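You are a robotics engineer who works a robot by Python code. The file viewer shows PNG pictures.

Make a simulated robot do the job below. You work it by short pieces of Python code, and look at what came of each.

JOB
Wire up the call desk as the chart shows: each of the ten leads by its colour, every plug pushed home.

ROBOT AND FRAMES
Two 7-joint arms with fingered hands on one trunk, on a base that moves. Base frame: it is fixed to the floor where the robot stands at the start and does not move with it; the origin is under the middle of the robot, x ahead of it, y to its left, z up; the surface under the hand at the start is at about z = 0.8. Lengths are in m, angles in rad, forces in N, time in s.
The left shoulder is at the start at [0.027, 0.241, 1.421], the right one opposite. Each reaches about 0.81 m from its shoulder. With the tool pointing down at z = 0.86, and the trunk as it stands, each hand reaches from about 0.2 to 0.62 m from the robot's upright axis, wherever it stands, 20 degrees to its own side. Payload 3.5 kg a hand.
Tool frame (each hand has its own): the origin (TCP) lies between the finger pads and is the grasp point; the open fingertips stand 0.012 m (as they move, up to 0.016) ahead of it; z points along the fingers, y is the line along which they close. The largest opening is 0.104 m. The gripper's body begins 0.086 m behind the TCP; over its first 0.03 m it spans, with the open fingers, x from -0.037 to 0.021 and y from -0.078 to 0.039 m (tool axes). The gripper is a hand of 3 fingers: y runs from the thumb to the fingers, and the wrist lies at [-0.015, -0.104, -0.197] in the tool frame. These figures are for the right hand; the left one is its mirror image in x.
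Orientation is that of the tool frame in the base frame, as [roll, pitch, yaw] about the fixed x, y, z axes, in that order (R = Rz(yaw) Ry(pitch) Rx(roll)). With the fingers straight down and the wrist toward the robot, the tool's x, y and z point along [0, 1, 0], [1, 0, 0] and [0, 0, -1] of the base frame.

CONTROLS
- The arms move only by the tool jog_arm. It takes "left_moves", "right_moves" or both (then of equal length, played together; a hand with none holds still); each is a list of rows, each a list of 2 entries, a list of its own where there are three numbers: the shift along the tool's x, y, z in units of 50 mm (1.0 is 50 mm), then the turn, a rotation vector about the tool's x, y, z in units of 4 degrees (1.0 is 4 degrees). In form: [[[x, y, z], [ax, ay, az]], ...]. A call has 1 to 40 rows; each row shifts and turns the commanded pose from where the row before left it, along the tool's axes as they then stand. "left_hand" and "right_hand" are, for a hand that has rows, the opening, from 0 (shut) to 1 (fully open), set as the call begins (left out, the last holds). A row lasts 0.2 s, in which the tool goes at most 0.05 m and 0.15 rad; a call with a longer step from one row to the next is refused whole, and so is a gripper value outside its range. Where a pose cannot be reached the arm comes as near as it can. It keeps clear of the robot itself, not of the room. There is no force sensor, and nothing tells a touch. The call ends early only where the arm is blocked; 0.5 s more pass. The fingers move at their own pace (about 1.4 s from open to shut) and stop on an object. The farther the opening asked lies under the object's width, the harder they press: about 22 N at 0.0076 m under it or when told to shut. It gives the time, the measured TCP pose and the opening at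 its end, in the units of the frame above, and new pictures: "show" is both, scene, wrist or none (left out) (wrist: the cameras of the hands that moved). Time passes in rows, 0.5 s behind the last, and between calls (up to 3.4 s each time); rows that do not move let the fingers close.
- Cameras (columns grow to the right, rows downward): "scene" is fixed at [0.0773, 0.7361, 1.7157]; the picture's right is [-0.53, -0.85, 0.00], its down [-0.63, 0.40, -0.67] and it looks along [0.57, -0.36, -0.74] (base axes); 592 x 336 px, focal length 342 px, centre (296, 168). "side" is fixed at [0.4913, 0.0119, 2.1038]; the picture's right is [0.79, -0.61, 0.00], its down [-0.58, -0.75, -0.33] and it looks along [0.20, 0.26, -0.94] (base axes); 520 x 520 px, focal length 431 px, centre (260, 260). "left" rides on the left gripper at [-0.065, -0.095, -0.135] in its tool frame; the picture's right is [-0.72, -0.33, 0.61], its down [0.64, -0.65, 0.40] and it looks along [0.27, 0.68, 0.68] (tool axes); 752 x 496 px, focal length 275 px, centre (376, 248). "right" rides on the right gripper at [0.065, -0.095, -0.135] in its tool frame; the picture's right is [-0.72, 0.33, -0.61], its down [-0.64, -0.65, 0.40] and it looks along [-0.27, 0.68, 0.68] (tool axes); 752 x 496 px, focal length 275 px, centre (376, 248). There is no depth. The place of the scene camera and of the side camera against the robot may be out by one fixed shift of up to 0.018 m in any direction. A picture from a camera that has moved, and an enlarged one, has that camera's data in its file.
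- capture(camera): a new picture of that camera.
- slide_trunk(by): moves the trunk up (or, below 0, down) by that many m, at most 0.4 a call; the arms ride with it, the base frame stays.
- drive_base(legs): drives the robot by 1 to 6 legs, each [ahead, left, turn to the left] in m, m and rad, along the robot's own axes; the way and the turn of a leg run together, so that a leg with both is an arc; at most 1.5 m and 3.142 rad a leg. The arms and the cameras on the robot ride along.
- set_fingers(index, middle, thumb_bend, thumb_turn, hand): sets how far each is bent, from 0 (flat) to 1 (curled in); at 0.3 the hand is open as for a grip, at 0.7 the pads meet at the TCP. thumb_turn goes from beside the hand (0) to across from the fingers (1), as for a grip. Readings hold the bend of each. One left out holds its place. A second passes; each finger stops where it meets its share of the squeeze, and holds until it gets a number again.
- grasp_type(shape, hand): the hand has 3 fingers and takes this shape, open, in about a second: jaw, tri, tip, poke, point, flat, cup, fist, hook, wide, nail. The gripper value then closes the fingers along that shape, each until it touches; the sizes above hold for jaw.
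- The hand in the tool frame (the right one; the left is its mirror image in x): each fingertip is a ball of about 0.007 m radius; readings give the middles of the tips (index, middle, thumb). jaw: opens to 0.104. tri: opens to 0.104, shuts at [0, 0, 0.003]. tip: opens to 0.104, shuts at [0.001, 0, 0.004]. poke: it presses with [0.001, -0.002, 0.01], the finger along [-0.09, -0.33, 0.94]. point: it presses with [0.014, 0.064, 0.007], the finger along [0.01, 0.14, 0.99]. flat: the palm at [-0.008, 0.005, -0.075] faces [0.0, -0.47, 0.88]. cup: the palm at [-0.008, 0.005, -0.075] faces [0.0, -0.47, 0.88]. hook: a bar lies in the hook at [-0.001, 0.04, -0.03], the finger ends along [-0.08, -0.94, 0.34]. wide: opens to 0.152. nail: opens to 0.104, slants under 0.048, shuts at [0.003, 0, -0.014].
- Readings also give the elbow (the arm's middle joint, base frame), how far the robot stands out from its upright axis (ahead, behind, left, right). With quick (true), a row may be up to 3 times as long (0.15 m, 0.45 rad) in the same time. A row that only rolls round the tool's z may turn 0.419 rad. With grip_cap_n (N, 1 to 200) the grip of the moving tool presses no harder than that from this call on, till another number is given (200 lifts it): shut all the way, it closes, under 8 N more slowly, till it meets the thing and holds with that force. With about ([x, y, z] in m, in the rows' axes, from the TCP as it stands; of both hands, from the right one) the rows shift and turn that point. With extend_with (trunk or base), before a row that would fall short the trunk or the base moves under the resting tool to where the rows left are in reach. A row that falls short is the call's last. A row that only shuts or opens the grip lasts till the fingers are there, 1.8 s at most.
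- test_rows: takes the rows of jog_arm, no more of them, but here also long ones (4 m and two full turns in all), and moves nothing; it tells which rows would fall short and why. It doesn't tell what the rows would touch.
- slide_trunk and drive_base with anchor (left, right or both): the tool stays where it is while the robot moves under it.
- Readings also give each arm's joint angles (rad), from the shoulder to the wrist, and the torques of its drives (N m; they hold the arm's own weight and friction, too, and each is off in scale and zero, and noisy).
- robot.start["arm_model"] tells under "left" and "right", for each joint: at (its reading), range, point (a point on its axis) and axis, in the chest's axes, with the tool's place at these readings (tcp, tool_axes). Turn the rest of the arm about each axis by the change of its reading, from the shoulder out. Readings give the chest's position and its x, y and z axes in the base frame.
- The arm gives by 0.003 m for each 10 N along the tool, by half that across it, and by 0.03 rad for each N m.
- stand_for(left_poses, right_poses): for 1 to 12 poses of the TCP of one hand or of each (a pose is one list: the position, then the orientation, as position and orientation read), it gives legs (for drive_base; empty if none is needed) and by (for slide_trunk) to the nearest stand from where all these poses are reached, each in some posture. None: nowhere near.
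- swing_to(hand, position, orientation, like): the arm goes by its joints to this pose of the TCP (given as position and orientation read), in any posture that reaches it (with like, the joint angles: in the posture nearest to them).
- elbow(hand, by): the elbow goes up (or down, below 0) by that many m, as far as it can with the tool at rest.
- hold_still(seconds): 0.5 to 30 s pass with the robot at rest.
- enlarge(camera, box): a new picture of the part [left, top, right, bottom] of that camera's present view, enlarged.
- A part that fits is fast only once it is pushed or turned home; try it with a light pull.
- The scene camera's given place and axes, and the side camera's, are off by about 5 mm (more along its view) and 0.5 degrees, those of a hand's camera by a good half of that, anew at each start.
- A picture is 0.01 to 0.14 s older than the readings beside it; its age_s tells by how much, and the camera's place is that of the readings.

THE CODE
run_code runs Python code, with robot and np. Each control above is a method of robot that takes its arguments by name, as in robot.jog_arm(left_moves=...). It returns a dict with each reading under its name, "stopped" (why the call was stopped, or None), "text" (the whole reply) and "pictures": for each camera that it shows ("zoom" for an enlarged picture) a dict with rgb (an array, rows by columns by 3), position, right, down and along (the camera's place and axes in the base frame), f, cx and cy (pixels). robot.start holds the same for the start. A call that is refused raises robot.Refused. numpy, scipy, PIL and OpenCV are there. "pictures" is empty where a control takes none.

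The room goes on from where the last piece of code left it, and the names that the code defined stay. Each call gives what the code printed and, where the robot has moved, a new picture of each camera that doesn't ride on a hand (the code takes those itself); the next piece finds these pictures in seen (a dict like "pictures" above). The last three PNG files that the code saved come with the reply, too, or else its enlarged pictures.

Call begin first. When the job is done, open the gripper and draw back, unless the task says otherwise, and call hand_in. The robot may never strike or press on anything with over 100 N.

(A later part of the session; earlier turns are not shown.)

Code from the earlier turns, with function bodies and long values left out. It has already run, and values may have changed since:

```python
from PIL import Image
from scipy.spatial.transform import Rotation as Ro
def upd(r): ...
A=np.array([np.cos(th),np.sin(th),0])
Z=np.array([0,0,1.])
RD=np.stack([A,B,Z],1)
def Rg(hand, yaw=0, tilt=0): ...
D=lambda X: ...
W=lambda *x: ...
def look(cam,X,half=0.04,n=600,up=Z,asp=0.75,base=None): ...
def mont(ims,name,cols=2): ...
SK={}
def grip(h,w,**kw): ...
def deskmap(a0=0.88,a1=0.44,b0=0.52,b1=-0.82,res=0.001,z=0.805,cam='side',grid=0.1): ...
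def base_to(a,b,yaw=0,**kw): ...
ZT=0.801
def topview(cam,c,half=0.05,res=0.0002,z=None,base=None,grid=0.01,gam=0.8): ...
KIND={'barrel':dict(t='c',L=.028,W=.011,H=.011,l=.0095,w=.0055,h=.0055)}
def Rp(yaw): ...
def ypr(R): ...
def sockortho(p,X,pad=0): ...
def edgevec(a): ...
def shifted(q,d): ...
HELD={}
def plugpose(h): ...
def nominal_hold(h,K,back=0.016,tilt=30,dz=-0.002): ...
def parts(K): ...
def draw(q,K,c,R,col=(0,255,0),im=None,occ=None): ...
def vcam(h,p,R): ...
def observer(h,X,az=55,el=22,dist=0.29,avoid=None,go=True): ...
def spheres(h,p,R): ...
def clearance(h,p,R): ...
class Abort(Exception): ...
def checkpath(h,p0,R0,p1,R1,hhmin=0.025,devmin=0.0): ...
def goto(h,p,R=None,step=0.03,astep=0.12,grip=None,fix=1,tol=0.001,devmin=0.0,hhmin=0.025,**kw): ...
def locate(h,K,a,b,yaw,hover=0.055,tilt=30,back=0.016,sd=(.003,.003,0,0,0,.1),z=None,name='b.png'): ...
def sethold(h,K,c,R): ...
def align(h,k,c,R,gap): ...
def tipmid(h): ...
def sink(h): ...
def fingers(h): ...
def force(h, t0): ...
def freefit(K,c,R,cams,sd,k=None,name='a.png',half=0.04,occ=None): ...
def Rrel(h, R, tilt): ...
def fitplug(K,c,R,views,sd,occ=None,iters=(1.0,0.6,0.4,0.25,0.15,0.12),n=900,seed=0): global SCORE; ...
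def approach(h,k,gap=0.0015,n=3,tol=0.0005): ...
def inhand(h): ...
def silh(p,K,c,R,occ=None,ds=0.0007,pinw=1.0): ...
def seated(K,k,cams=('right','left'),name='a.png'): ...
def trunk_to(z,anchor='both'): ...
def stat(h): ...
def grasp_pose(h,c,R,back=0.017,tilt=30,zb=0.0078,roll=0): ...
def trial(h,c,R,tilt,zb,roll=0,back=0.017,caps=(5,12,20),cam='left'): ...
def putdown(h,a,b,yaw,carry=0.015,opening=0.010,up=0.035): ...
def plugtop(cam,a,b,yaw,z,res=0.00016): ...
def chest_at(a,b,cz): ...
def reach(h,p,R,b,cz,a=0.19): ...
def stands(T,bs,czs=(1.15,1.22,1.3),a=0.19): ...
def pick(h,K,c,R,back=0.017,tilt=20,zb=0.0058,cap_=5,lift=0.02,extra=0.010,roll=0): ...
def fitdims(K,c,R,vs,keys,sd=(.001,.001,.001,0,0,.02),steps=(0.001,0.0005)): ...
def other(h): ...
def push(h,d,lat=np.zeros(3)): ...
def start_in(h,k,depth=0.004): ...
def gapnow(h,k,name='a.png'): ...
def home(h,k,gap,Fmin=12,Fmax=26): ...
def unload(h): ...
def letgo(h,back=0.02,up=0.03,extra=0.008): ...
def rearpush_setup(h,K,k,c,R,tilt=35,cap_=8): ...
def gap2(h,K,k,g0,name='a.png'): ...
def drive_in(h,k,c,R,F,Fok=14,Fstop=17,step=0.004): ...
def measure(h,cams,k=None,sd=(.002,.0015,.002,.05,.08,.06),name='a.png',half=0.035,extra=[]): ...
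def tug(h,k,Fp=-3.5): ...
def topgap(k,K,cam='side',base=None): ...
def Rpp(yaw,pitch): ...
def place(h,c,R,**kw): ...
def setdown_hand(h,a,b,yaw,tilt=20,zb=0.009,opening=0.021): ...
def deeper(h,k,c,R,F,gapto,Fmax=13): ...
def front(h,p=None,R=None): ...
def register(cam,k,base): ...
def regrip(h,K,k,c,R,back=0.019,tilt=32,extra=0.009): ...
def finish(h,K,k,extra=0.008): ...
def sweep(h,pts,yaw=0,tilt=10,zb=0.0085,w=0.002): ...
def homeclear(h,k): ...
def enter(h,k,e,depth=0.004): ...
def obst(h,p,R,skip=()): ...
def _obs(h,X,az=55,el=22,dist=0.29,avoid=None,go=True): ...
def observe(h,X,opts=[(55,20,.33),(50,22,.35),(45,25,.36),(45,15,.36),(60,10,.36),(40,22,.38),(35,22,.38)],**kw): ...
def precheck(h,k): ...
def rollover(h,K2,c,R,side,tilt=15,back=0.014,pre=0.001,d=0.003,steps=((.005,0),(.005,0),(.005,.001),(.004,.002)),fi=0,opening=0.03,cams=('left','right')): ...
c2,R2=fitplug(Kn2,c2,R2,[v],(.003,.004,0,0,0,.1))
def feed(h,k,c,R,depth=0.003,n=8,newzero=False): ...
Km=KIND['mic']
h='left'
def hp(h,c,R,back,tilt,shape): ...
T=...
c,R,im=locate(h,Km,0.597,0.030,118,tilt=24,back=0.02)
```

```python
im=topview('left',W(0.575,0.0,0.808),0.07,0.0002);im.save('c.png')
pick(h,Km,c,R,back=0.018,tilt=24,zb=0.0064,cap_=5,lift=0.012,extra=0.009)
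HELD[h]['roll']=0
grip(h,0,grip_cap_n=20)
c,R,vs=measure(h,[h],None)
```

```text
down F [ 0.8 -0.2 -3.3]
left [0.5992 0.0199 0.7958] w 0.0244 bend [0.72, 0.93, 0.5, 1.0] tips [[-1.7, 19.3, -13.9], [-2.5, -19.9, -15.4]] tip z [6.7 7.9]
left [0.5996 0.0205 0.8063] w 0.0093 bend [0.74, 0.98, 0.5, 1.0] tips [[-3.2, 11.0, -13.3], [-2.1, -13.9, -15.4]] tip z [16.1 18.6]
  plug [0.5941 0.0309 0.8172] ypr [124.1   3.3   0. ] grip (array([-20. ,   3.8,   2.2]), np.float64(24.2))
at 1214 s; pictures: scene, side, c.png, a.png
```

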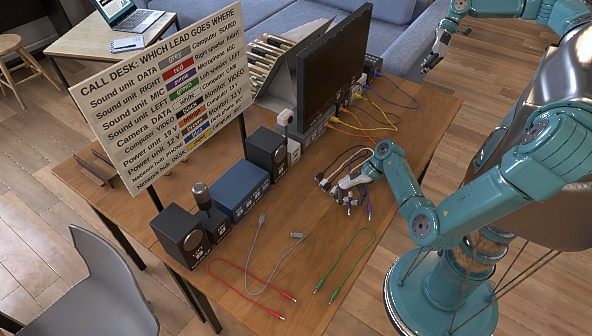

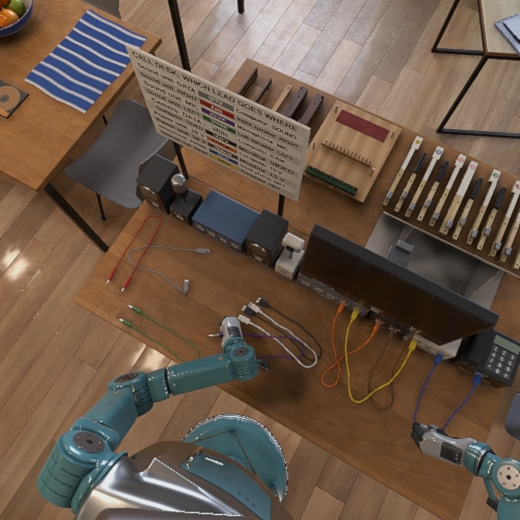

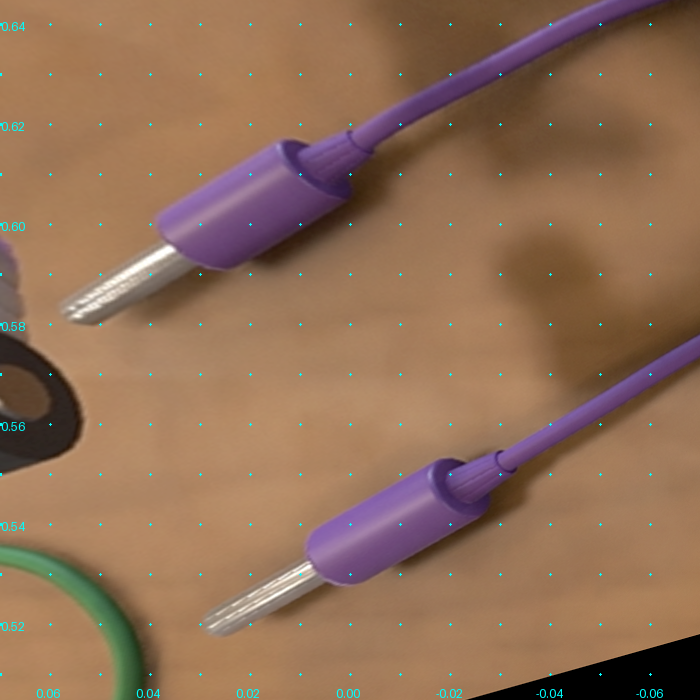

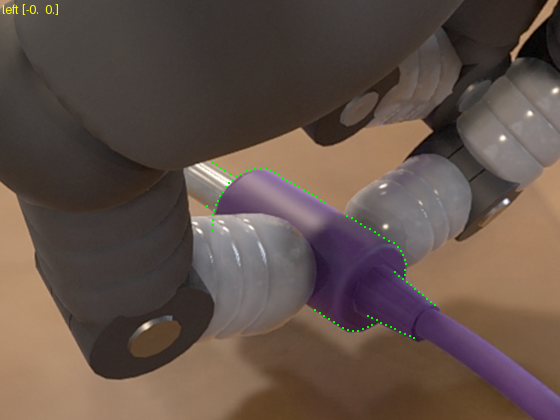

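```python
def recentre(h):
    s=sink(h)[0]/1e3;HELD[h]['c']=HELD[h]['c']+HELD[h]['R']@np.array([0,s[1],s[2]])
recentre(h)
place(h,W(0.62,0.0,0.89),Rpp(110,8),step=0.015,fix=0)
place(h,W(0.67,-0.10,1.0),Rpp(75,25),step=0.02,fix=0)
place(h,W(0.68,-0.17,1.12),Rpp(45,35),step=0.02,fix=0)
print(inhand(h))
def sview(X,half=0.3,cam='scene',n=700,asp=1.0): return Image.fromarray(look(cam,X,half,n,asp=asp)['rgb'])
ims=[sview(W(0.65,-0.15,0.95),0.22)]
place(h,W(0.68,-0.19,1.22),Rpp(30,40),step=0.015,fix=0)
ims.append(sview(W(0.65,-0.15,0.95),0.22));mont(ims,'a.png');print(inhand(h))
```

```text
True
True
at 1223 s; pictures: scene, side, a.png
```

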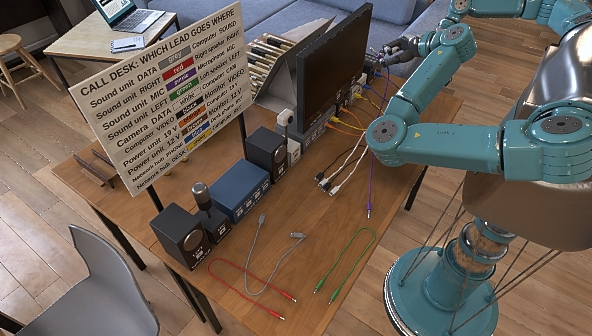

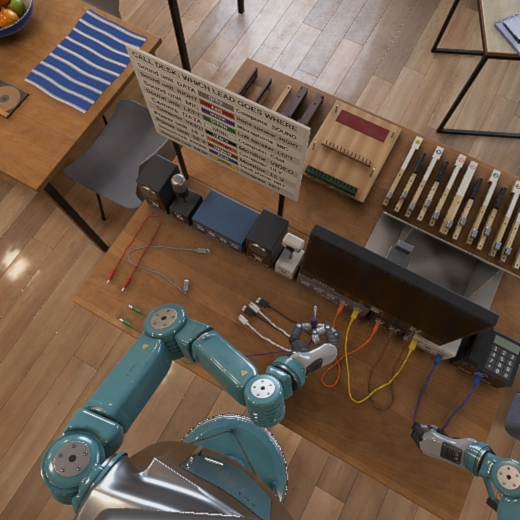

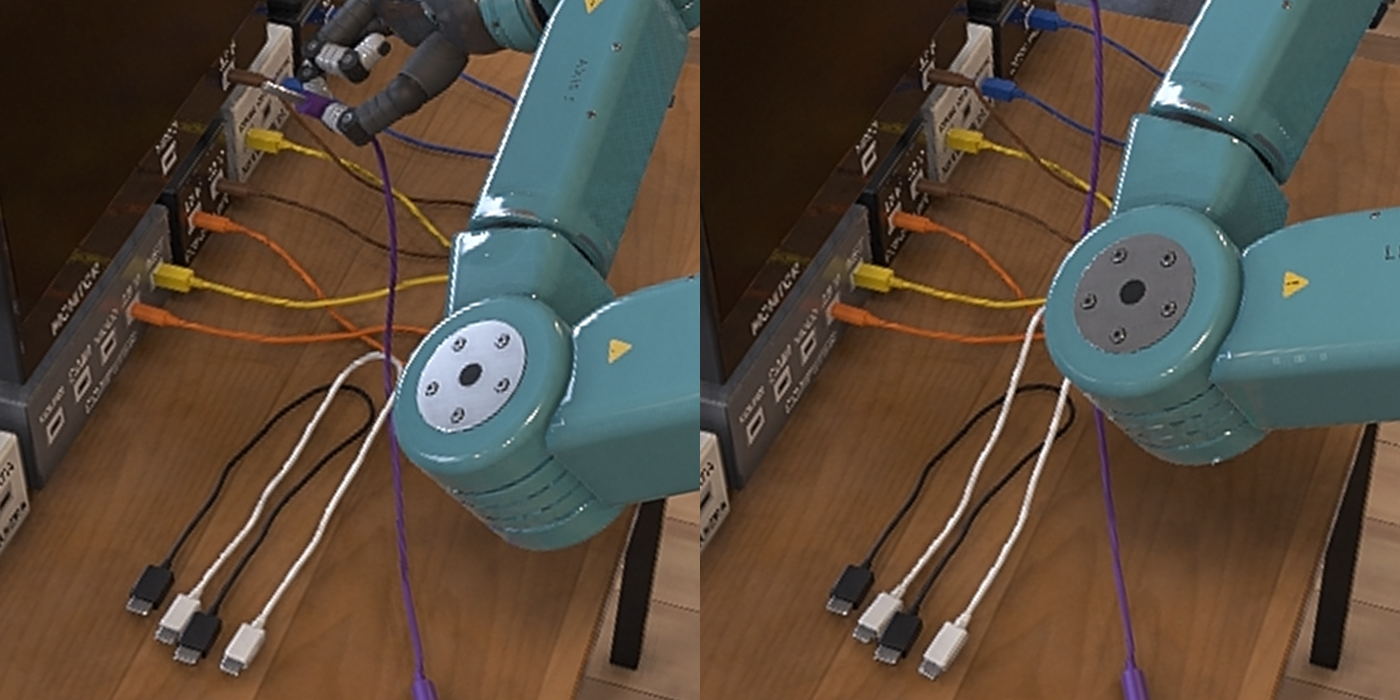

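```python
ims=[sview(W(0.64,-0.17,0.92),0.2,'right',460)]
for z in(1.28,1.34,1.40):
    place(h,W(0.68,-0.20,z),Rpp(20,40),step=0.012,fix=0);ims.append(sview(W(0.64,-0.17,0.92),0.2,'right',460));print(inhand(h))
ims.append(sview(W(0.65,-0.15,0.92),0.2,'scene',460));ims.append(sview(W(0.65,-0.15,0.85),0.2,'side',460));mont(ims,'a.png',3)
```

```text
True
True
True
at 1230 s; pictures: scene, side, a.png
```

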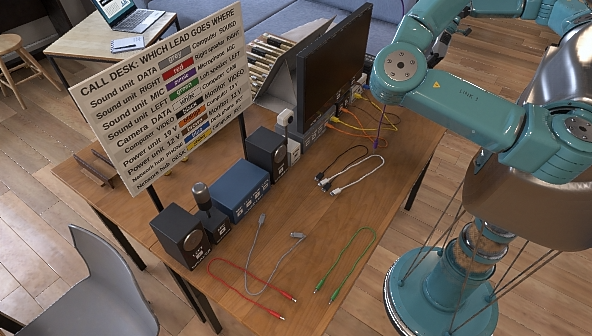

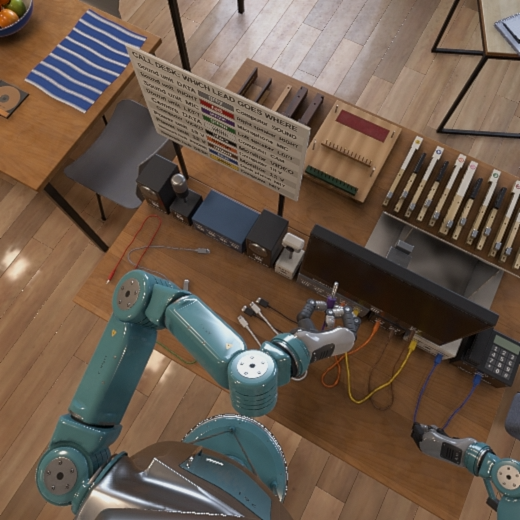

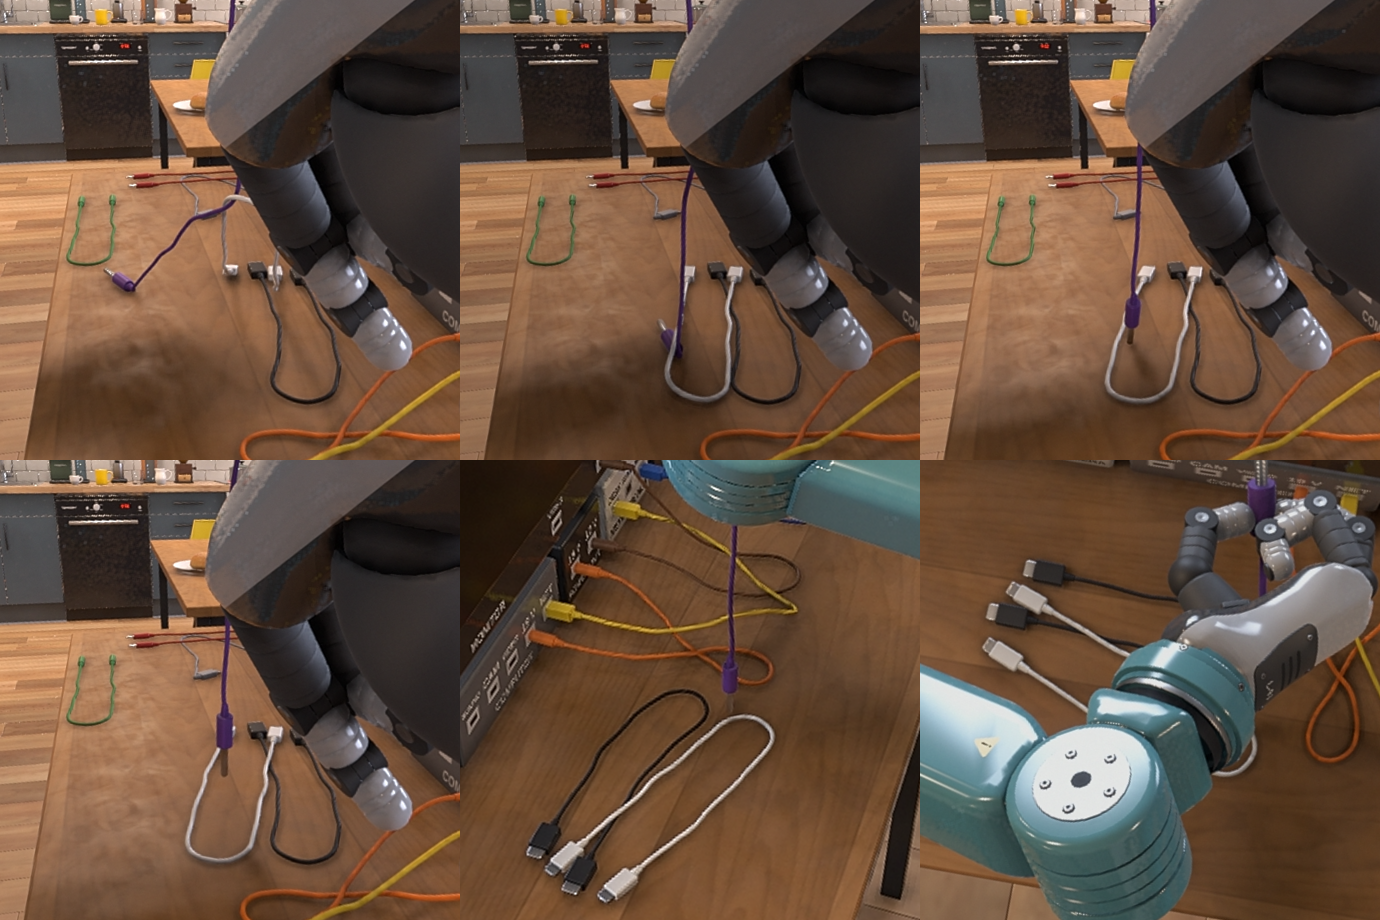

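```python
c,R,vs=measure(h,[h],None,sd=(.002,.001,.002,.06,.2,.12));recentre(h)
def hpose(h,c,R):
    Rt=R@HELD[h]['R'].T
    if HELD[h]['K']['t']=='c':
        x=HELD[h]['R'][:,0];up=Rg(h,0,HELD[h].get('tilt',30)).T@Z;y=np.cross(up,x);y/=np.linalg.norm(y)
        Rt=R@Ro.from_euler('x',HELD[h].get('roll',0)*(1 if h=='right' else -1),degrees=True).as_matrix()@np.stack([x,y,np.cross(x,y)],1).T
    return h,c-Rt@HELD[h]['c'],Rt
PATH=[(0.58,-0.58,1.39,0,35),(0.57,-0.53,1.32,10,35),(0.56,-0.42,1.22,25,30),(0.545,-0.28,1.08,45,25),(0.53,-0.15,0.93,70,12),(0.525,-0.08,0.83,85,0)]
T=[hpose(h,W(a,b,z),Rpp(y,p)) for a,b,z,y,p in PATH]
stands(T,[-0.4,-0.48,-0.55],czs=(1.27,1.34),a=0.15)
```

```text
plug [ 0.6817 -0.2007  1.3996] ypr [13.8 41.9  3.7] grip (array([-18.8,   0.2,   1.9]), np.float64(24.1))
1.27 -0.40:[0.34, 0.41, 0.27, 0.0, 0.14, 0.42] | -0.48:[0.58, 0.4, 0.06, -1, 0.13, 0.48] | -0.55:[0.52, 0.23, -1, -1, 0.19, 0.59]
1.34 -0.40:[0.35, 0.4, 0.26, 0.13, 0.37, 0.7] | -0.48:[0.56, 0.32, 0.05, 0.0, 0.36, 0.76] | -0.55:[0.38, 0.14, -1, -1, 0.42, 0.87]
at 1230 s; pictures: a.png
```

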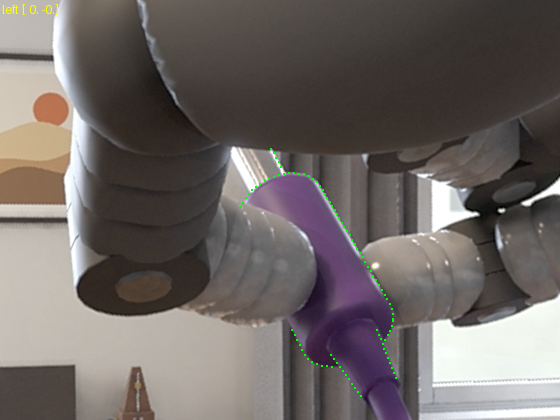

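```python
stands(T,[-0.38,-0.45],czs=(1.27,1.32),a=0.08)
base_to(0.08,-0.42)
print(inhand(h));stat('left');stat('right')
a,b,z,y,p=PATH[0];place(h,W(a,b,z),Rpp(y,p),step=0.012,fix=0)
upd(robot.hold_still(seconds=2))
mont([sview(W(0.55,-0.55,0.92),0.25,'scene',600),sview(W(0.55,-0.55,0.85),0.25,'side',600)],'a.png')
```

```text
1.27 -0.38:[0.24, 0.36, 0.53, 0.26, 0.38, 0.63] | -0.45:[0.47, 0.59, 0.34, 0.14, 0.34, 0.66]
1.32 -0.38:[0.27, 0.36, 0.52, 0.34, 0.53, 0.83] | -0.45:[0.5, 0.59, 0.33, 0.22, 0.5, 0.86]
base at [ 0.0762 -0.4241] -0.7
True
left [ 0.564  -0.432   1.3841] w 0.0086 bend [0.75, 1.0, 0.5, 1.0] tips [[-3.8, 10.0, -14.1], [-2.2, -14.0, -15.0]] tip z [586.4 588.8]
right [ 0.5064 -0.7684  1.0191] w 0.0227 bend [0.61, 0.93, 0.61, 1.0] tips [[-0.5, 18.2, 4.4], [-0.6, -19.6, 3.2]] tip z [214.3 215.5]
at 1240 s; pictures: scene, side, a.png
```

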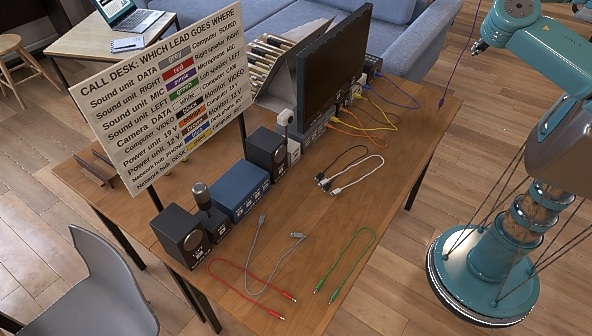

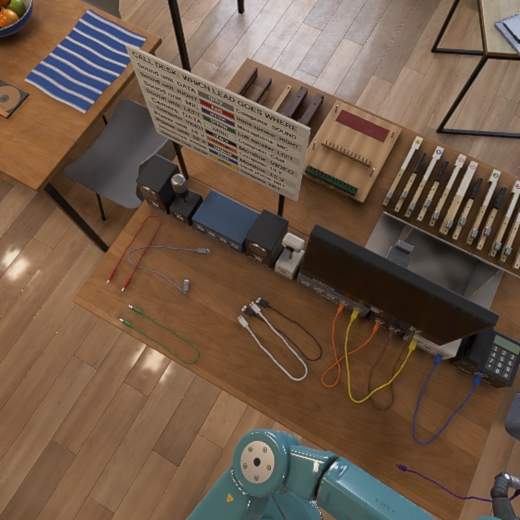

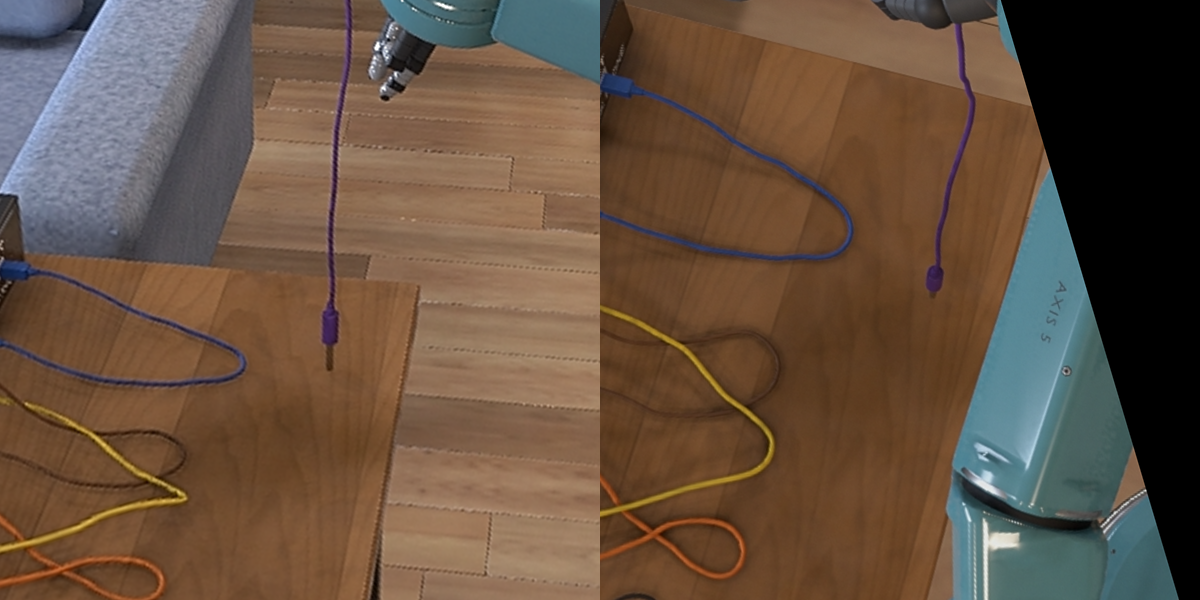

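```python
place(h,W(0.585,-0.565,1.345),Rpp(0,35),step=0.01,fix=0)
ims=[]
for a,b,z,y,p in [(0.58,-0.51,1.31,10,35),(0.57,-0.41,1.23,25,30),(0.555,-0.28,1.10,45,25)]:
    place(h,W(a,b,z),Rpp(y,p),step=0.015,fix=0);ims.append(sview(W(0.55,-0.42,0.92),0.28,'scene',460))
mont(ims,'a.png',3)
```

```text
at 1251 s; pictures: scene, side, a.png
```

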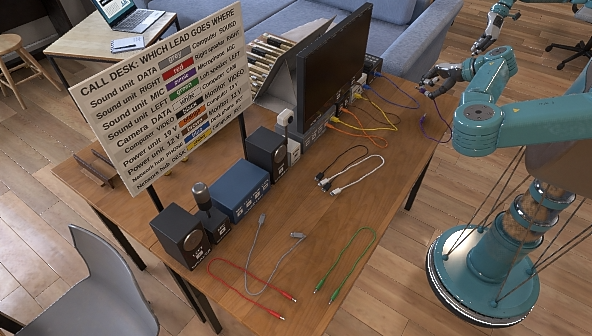

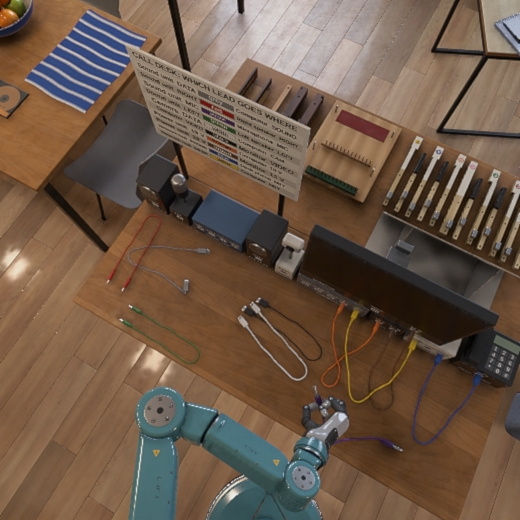

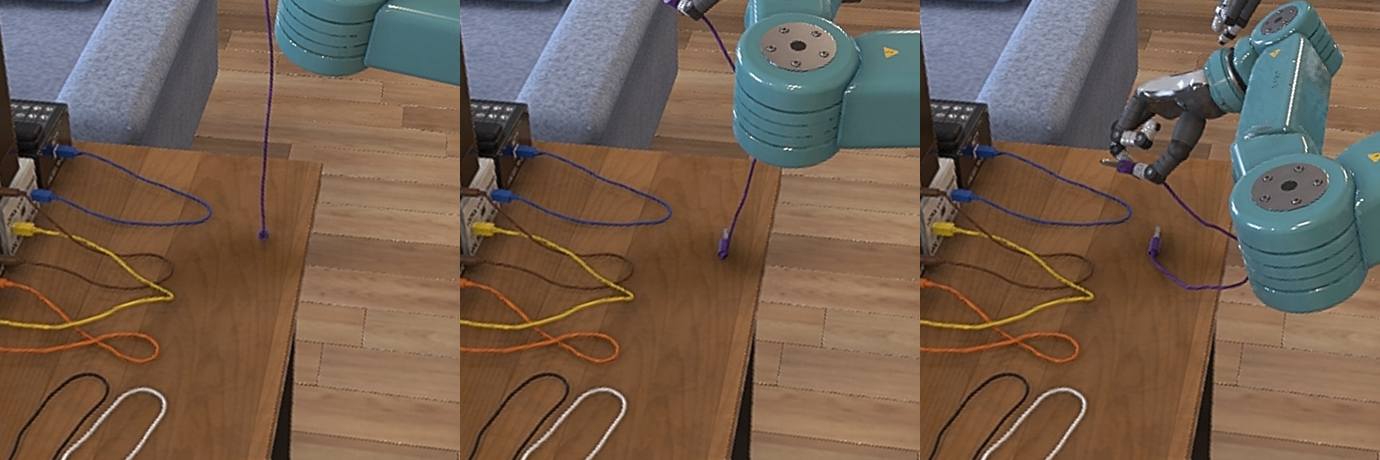

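```python
ims=[]
for a,b,z,y,p in [(0.555,-0.14,0.97,70,15),(0.54,-0.05,0.86,88,4)]:
    place(h,W(a,b,z),Rpp(y,p),step=0.015,fix=0);ims.append(sview(W(0.55,-0.3,0.85),0.3,'scene',600))
c,R,vs=measure(h,[h],None,sd=(.002,.001,.001,.06,.2,.12),name='b.png');recentre(h)
mont(ims,'a.png',2)
```

```text
plug [ 0.5402 -0.0513  0.8604] ypr [95.  12.8 -1. ] grip (array([-18.7,  -0.1,   1.6]), np.float64(23.1))
at 1262 s; pictures: scene, side, b.png, a.png
```

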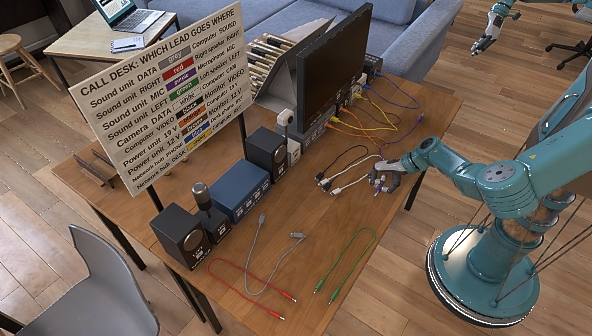

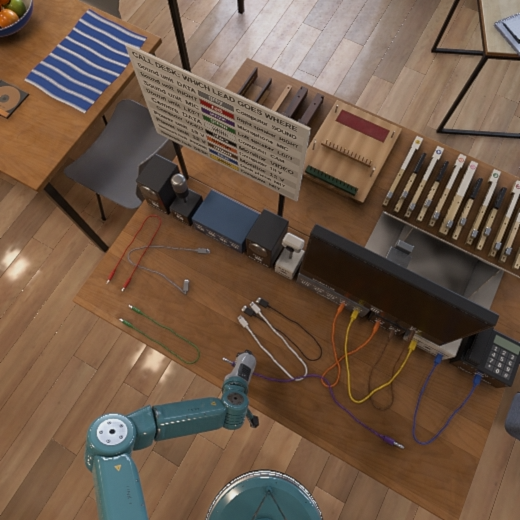

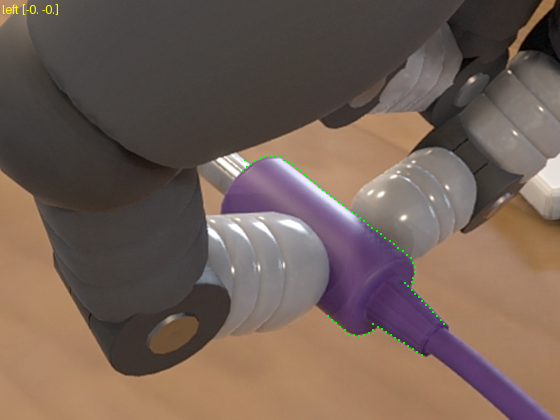

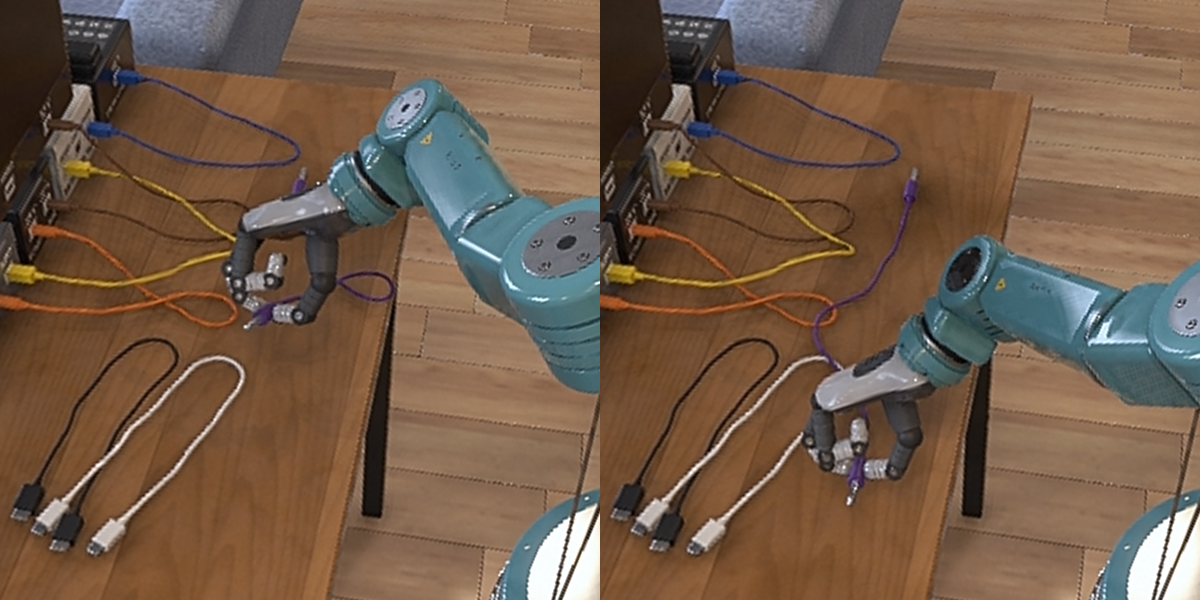

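```python
place(h,W(0.512,-0.015,0.84),Rpp(100,6),step=0.01,fix=0)
deskmap(0.80,0.44,0.12,-0.66,res=0.0007,grid=0.1).save('c.png')
```

```text
at 1264 s; pictures: scene, side, c.png
```

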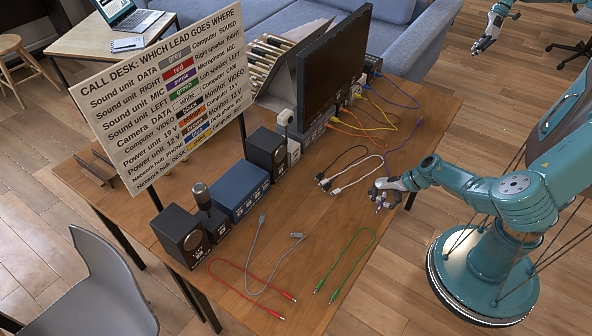

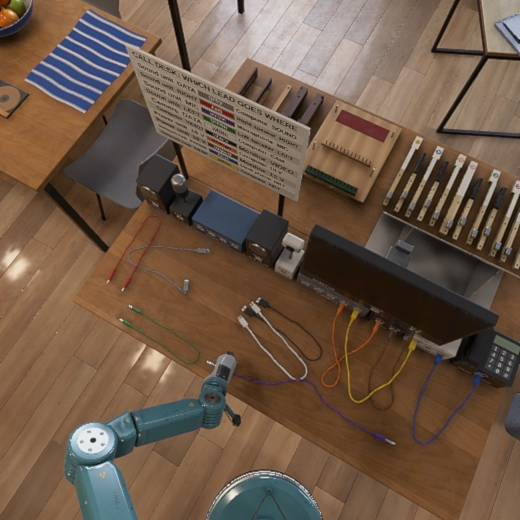

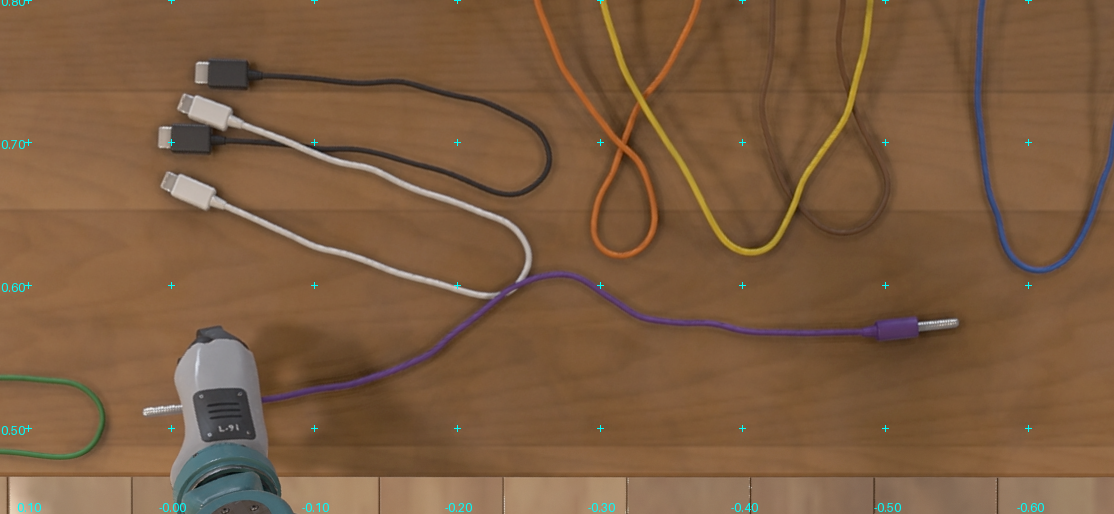

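```python
putdown(h,0.518,-0.008,97,carry=0.012,opening=0.010,up=0.05)
goto('left',W(0.56,0.0,0.95),Rg('left',60,20),fix=0)
upd(robot.grasp_type(shape='tip',hand='left'));grip('left',0.025,grip_cap_n=6)
goto('right',W(0.50,-0.68,1.02),None,fix=0)
base_to(0.18,-0.17)
goto('left',W(0.62,0.18,0.98),Rg('left',20,20),fix=0)
deskmap(0.82,0.48,0.12,-0.36,res=0.0004,grid=0.05).save('c.png')
```

```text
base at [ 0.18   -0.1754] -1.4
at 1279 s; pictures: scene, side, c.png
```

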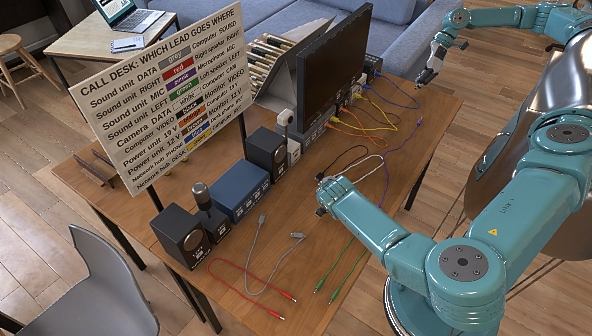

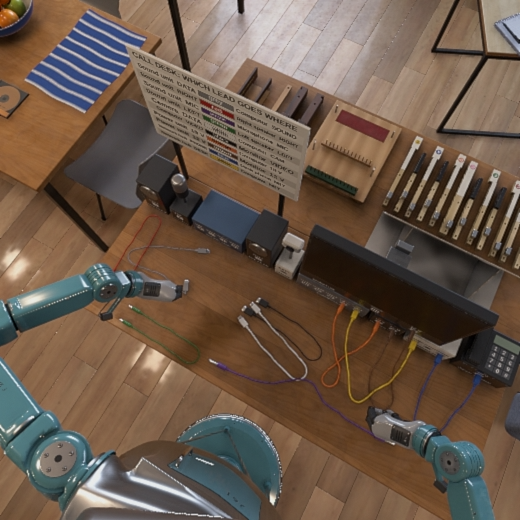

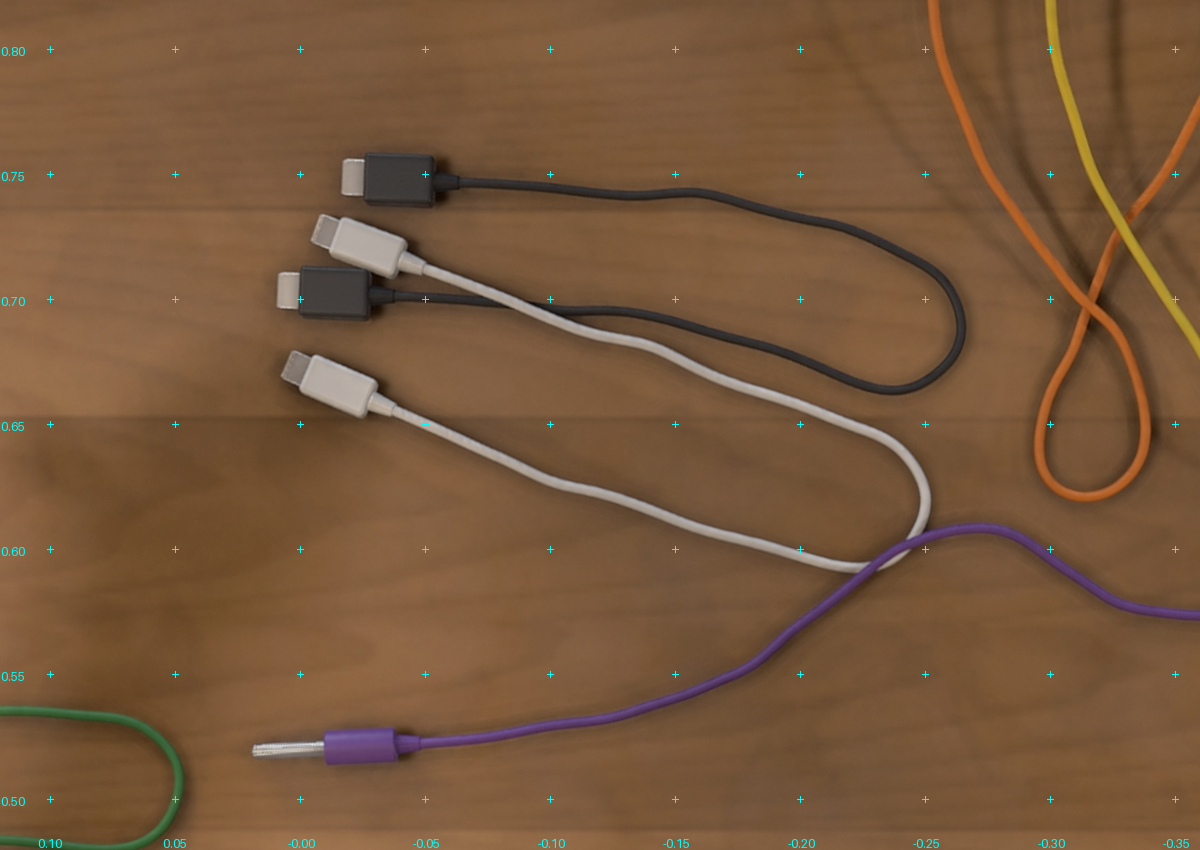

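```python
h='left';trunk_to(1.22)
Kh=KIND['hdmi'];Ku=KIND['usb']
goto('left',W(0.70,0.03,0.93),Rg('left',70,22),fix=0)
c,R,im=locate(h,Kh,0.748,-0.026,89,tilt=22,back=0.019)
goto('right',W(0.66,-0.22,0.93),Rg('right',10,35),fix=0)
vs=[look(cam,c-R[:,0]*.01,0.032,560) for cam in('left','right')]
for v in vs: v['sh']=0.001
Kh2,c2,R2=fitdims(Kh,c,R,vs,['H','W','l','w','h'])
cw=W(0.673,-0.004,ZT+0.005);Rw=Rp(66)
vw=[look(cam,cw-Rw[:,0]*.01,0.032,560) for cam in('left','right')]
for v in vw: v['sh']=0.001
cw,Rw=fitplug(Ku,cw,Rw,vw,(.003,.003,0,0,0,.1))
ims=[draw(v,Kh2,c2,R2) for v in vs]
Ku2,cw,Rw=fitdims(Ku,cw,Rw,vw,['H','W','l','w','h'])
mont(ims+[draw(v,Ku2,cw,Rw) for v in vw],'a.png')
print(D(c2),ypr(R2),D(cw),ypr(Rw))
```

```text
chest [ 0.222  -0.1732  1.2205]
located [ 0.7459 -0.0256  0.8065] [88.2  0.   0. ] shift [-2.1  0.4  0. ]
Traceback (most recent call last):
  File "code143", line 5, in <module>
    goto('right',W(0.66,-0.22,0.93),Rg('right',10,35),fix=0)
    ~~~~^^^^^^^^^^^^^^^^^^^^^^^^^^^^^^^^^^^^^^^^^^^^^^^^^^^^
  File "code29", line 26, in goto
    checkpath(h,p0,R0,p,R,hhmin,devmin);rows=rows_between(p0,R0,p,R,step,astep)
    ~~~~~~~~~^^^^^^^^^^^^^^^^^^^^^^^^^^
  File "code29", line 22, in checkpath
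    if (cl<lim).any(): raise Abort('path of %s too close (hand, devices, desk): %s'%(h,cl))
                       ^^^^^^^^^^^^^^^^^^^^^^^^^^^^^^^^^^^^^^^^^^^^^^^^^^^^^^^^^^^^^^^^^^^^
Abort: path of right too close (hand, devices, desk): [-0.0099  0.1964  0.149 ]
at 1284 s; pictures: scene, side, b.png
```

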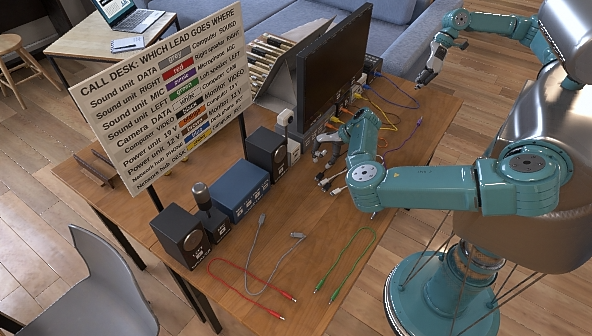

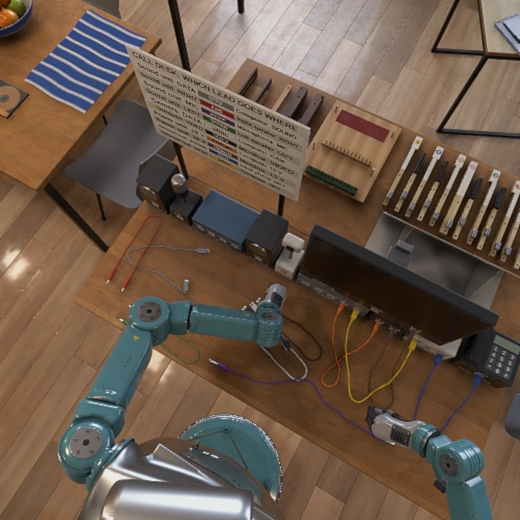

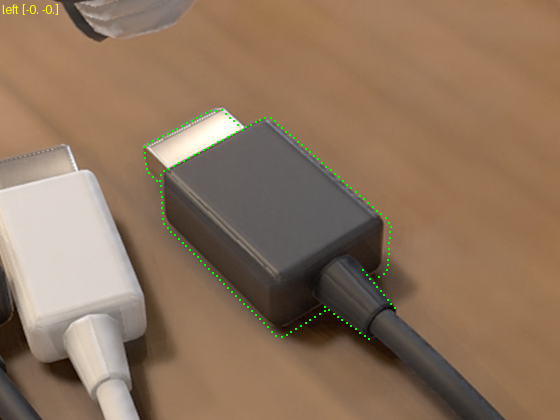

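```python
vs=[look(cam,c-R[:,0]*.01,0.032,560) for cam in('left',)]
Kh2,c2,R2=fitdims(Kh,c,R,vs,['H','W','l','w','h','H'])
ims=[draw(v,Kh2,c2,R2) for v in vs]
cw=W(0.672,-0.004,ZT+0.005);Rw=Rp(66)
vw=[look(cam,cw-Rw[:,0]*.01,0.032,560) for cam in('left',)]
cw,Rw=fitplug(Ku,cw,Rw,vw,(.003,.003,0,0,0,.1))
Ku2,cw,Rw=fitdims(Ku,cw,Rw,vw,['H','W','l','w','h','H'])
mont(ims+[draw(v,Ku2,cw,Rw) for v in vw],'a.png')
print(D(c2),ypr(R2),D(cw),ypr(Rw))
```

```text
{'H': 10.0, 'W': 20.0, 'l': 9.0, 'w': 14.5, 'h': 4.5} 0.20012462545987283
{'H': 7.5, 'W': 16.0, 'l': 9.0, 'w': 12.0, 'h': 3.5} 0.22552182434571147
[ 0.7476 -0.0233  0.8044] [87.7 -0.  -0. ] [ 0.6692 -0.0009  0.8051] [66.9  0.   0. ]
at 1284 s; pictures: a.png
```

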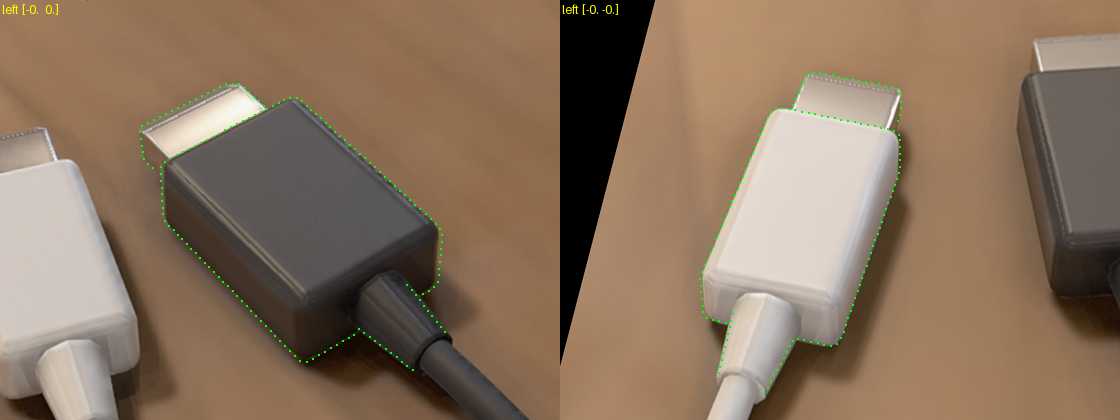

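```python
KIND['hdmi'].update(H=0.0098,w=0.014);KIND['usb'].update(H=0.008,h=0.0045)
Kh=KIND['hdmi'];Ku=KIND['usb']
c0=c.copy();c0[2]=ZT+Kh['H']/2
c,R=fitplug(Kh,c0,R,vs,(.003,.003,0,0,0,.1));print(D(c),ypr(R))
pick(h,Kh,c+A*0.0007,R,back=0.0205,tilt=22,zb=0.0066,cap_=6,lift=0.015,extra=0.007,roll=3)
grip(h,0,grip_cap_n=12)
c,R,vs=measure(h,[h,'right'],None)
```

```text
[ 0.7468 -0.0244  0.8059] [87.7  0.   0. ]
down F [ 0.5  0.3 -4.5]
left [ 0.7476 -0.0487  0.8136] w 0.0255 bend [0.59, 0.93, 0.59, 1.0] tips [[-0.9, 20.8, 5.4], [1.2, -21.2, 3.1]] tip z [8.3 9.1]
left [ 0.7472 -0.0468  0.8249] w 0.0159 bend [0.65, 0.98, 0.62, 1.0] tips [[-0.6, 13.0, 3.0], [-0.7, -18.1, 2.9]] tip z [21.6 20. ]
  plug [ 0.7469 -0.0209  0.8185] ypr [89.8  3.5  1.8] grip (array([-23.1,   2.6,   4.8]), np.float64(30.7))
at 1291 s; pictures: scene, side, a.png
```

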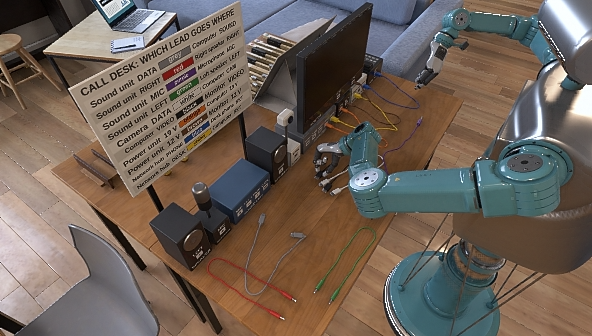

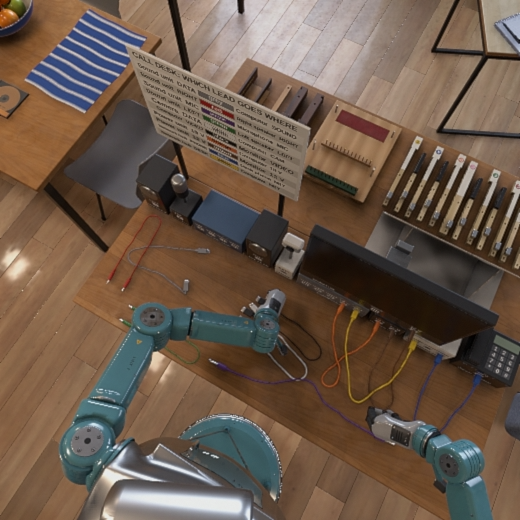

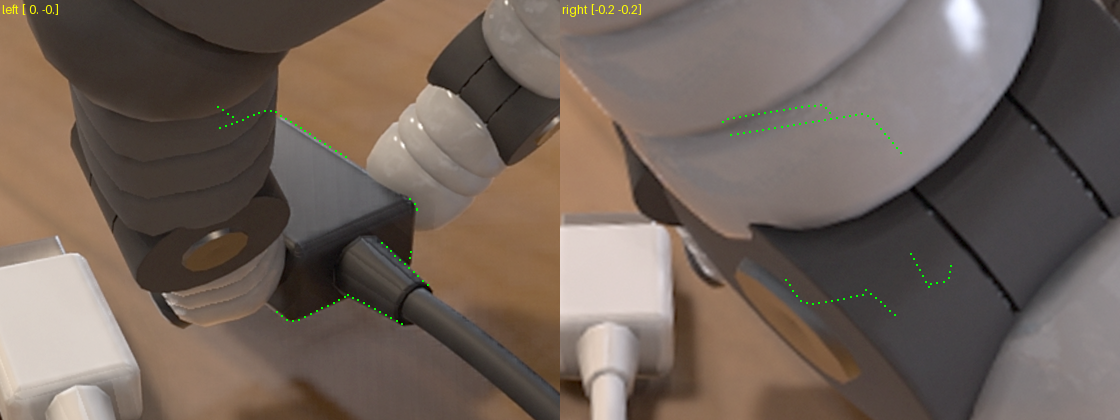

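```python
s=sink(h)[0]/1e3;HELD[h]['c']=HELD[h]['c']+HELD[h]['R']@np.array([0,s[1],s[2]-0.003])
k='mVIDEO'
place(h,W(0.765,-0.04,0.89),Rpp(70,5),step=0.012,fix=0)
place(h,W(0.79,-0.09,0.94),Rpp(45,5),step=0.012,fix=0)
print(inhand(h))
base_to(0.19,-0.31);print(inhand(h))
place(h,W(0.795,-0.24,0.945),Rpp(15,0),step=0.012,fix=0)
base_to(0.19,-0.41);print(inhand(h))
place(h,W(0.80,-0.333,0.93),Rp(0),step=0.012,fix=0)
precheck(h,k)
observe('right',SK[k])
c,R,vs=measure(h,[h,'right'],None,sd=(.002,.002,.002,.06,.12,.12))
deskmap(0.88,0.48,0.12,-0.5,res=0.0006,grid=0.1).save('c.png')
```

```text
True
base at [ 0.1887 -0.3094] -1.2
True
base at [ 0.191  -0.4113] -1.5
True
elbow 0.85 err 0.000 margin 0.69 front 15.0 hands 0.318 obst 0.064
  plug [ 0.7986 -0.3349  0.931 ] ypr [-4.   2.6 -2.2] grip (array([-23.9,   2.1,   3.3]), np.float64(29.6))
at 1303 s; pictures: scene, side, a.png, c.png
```

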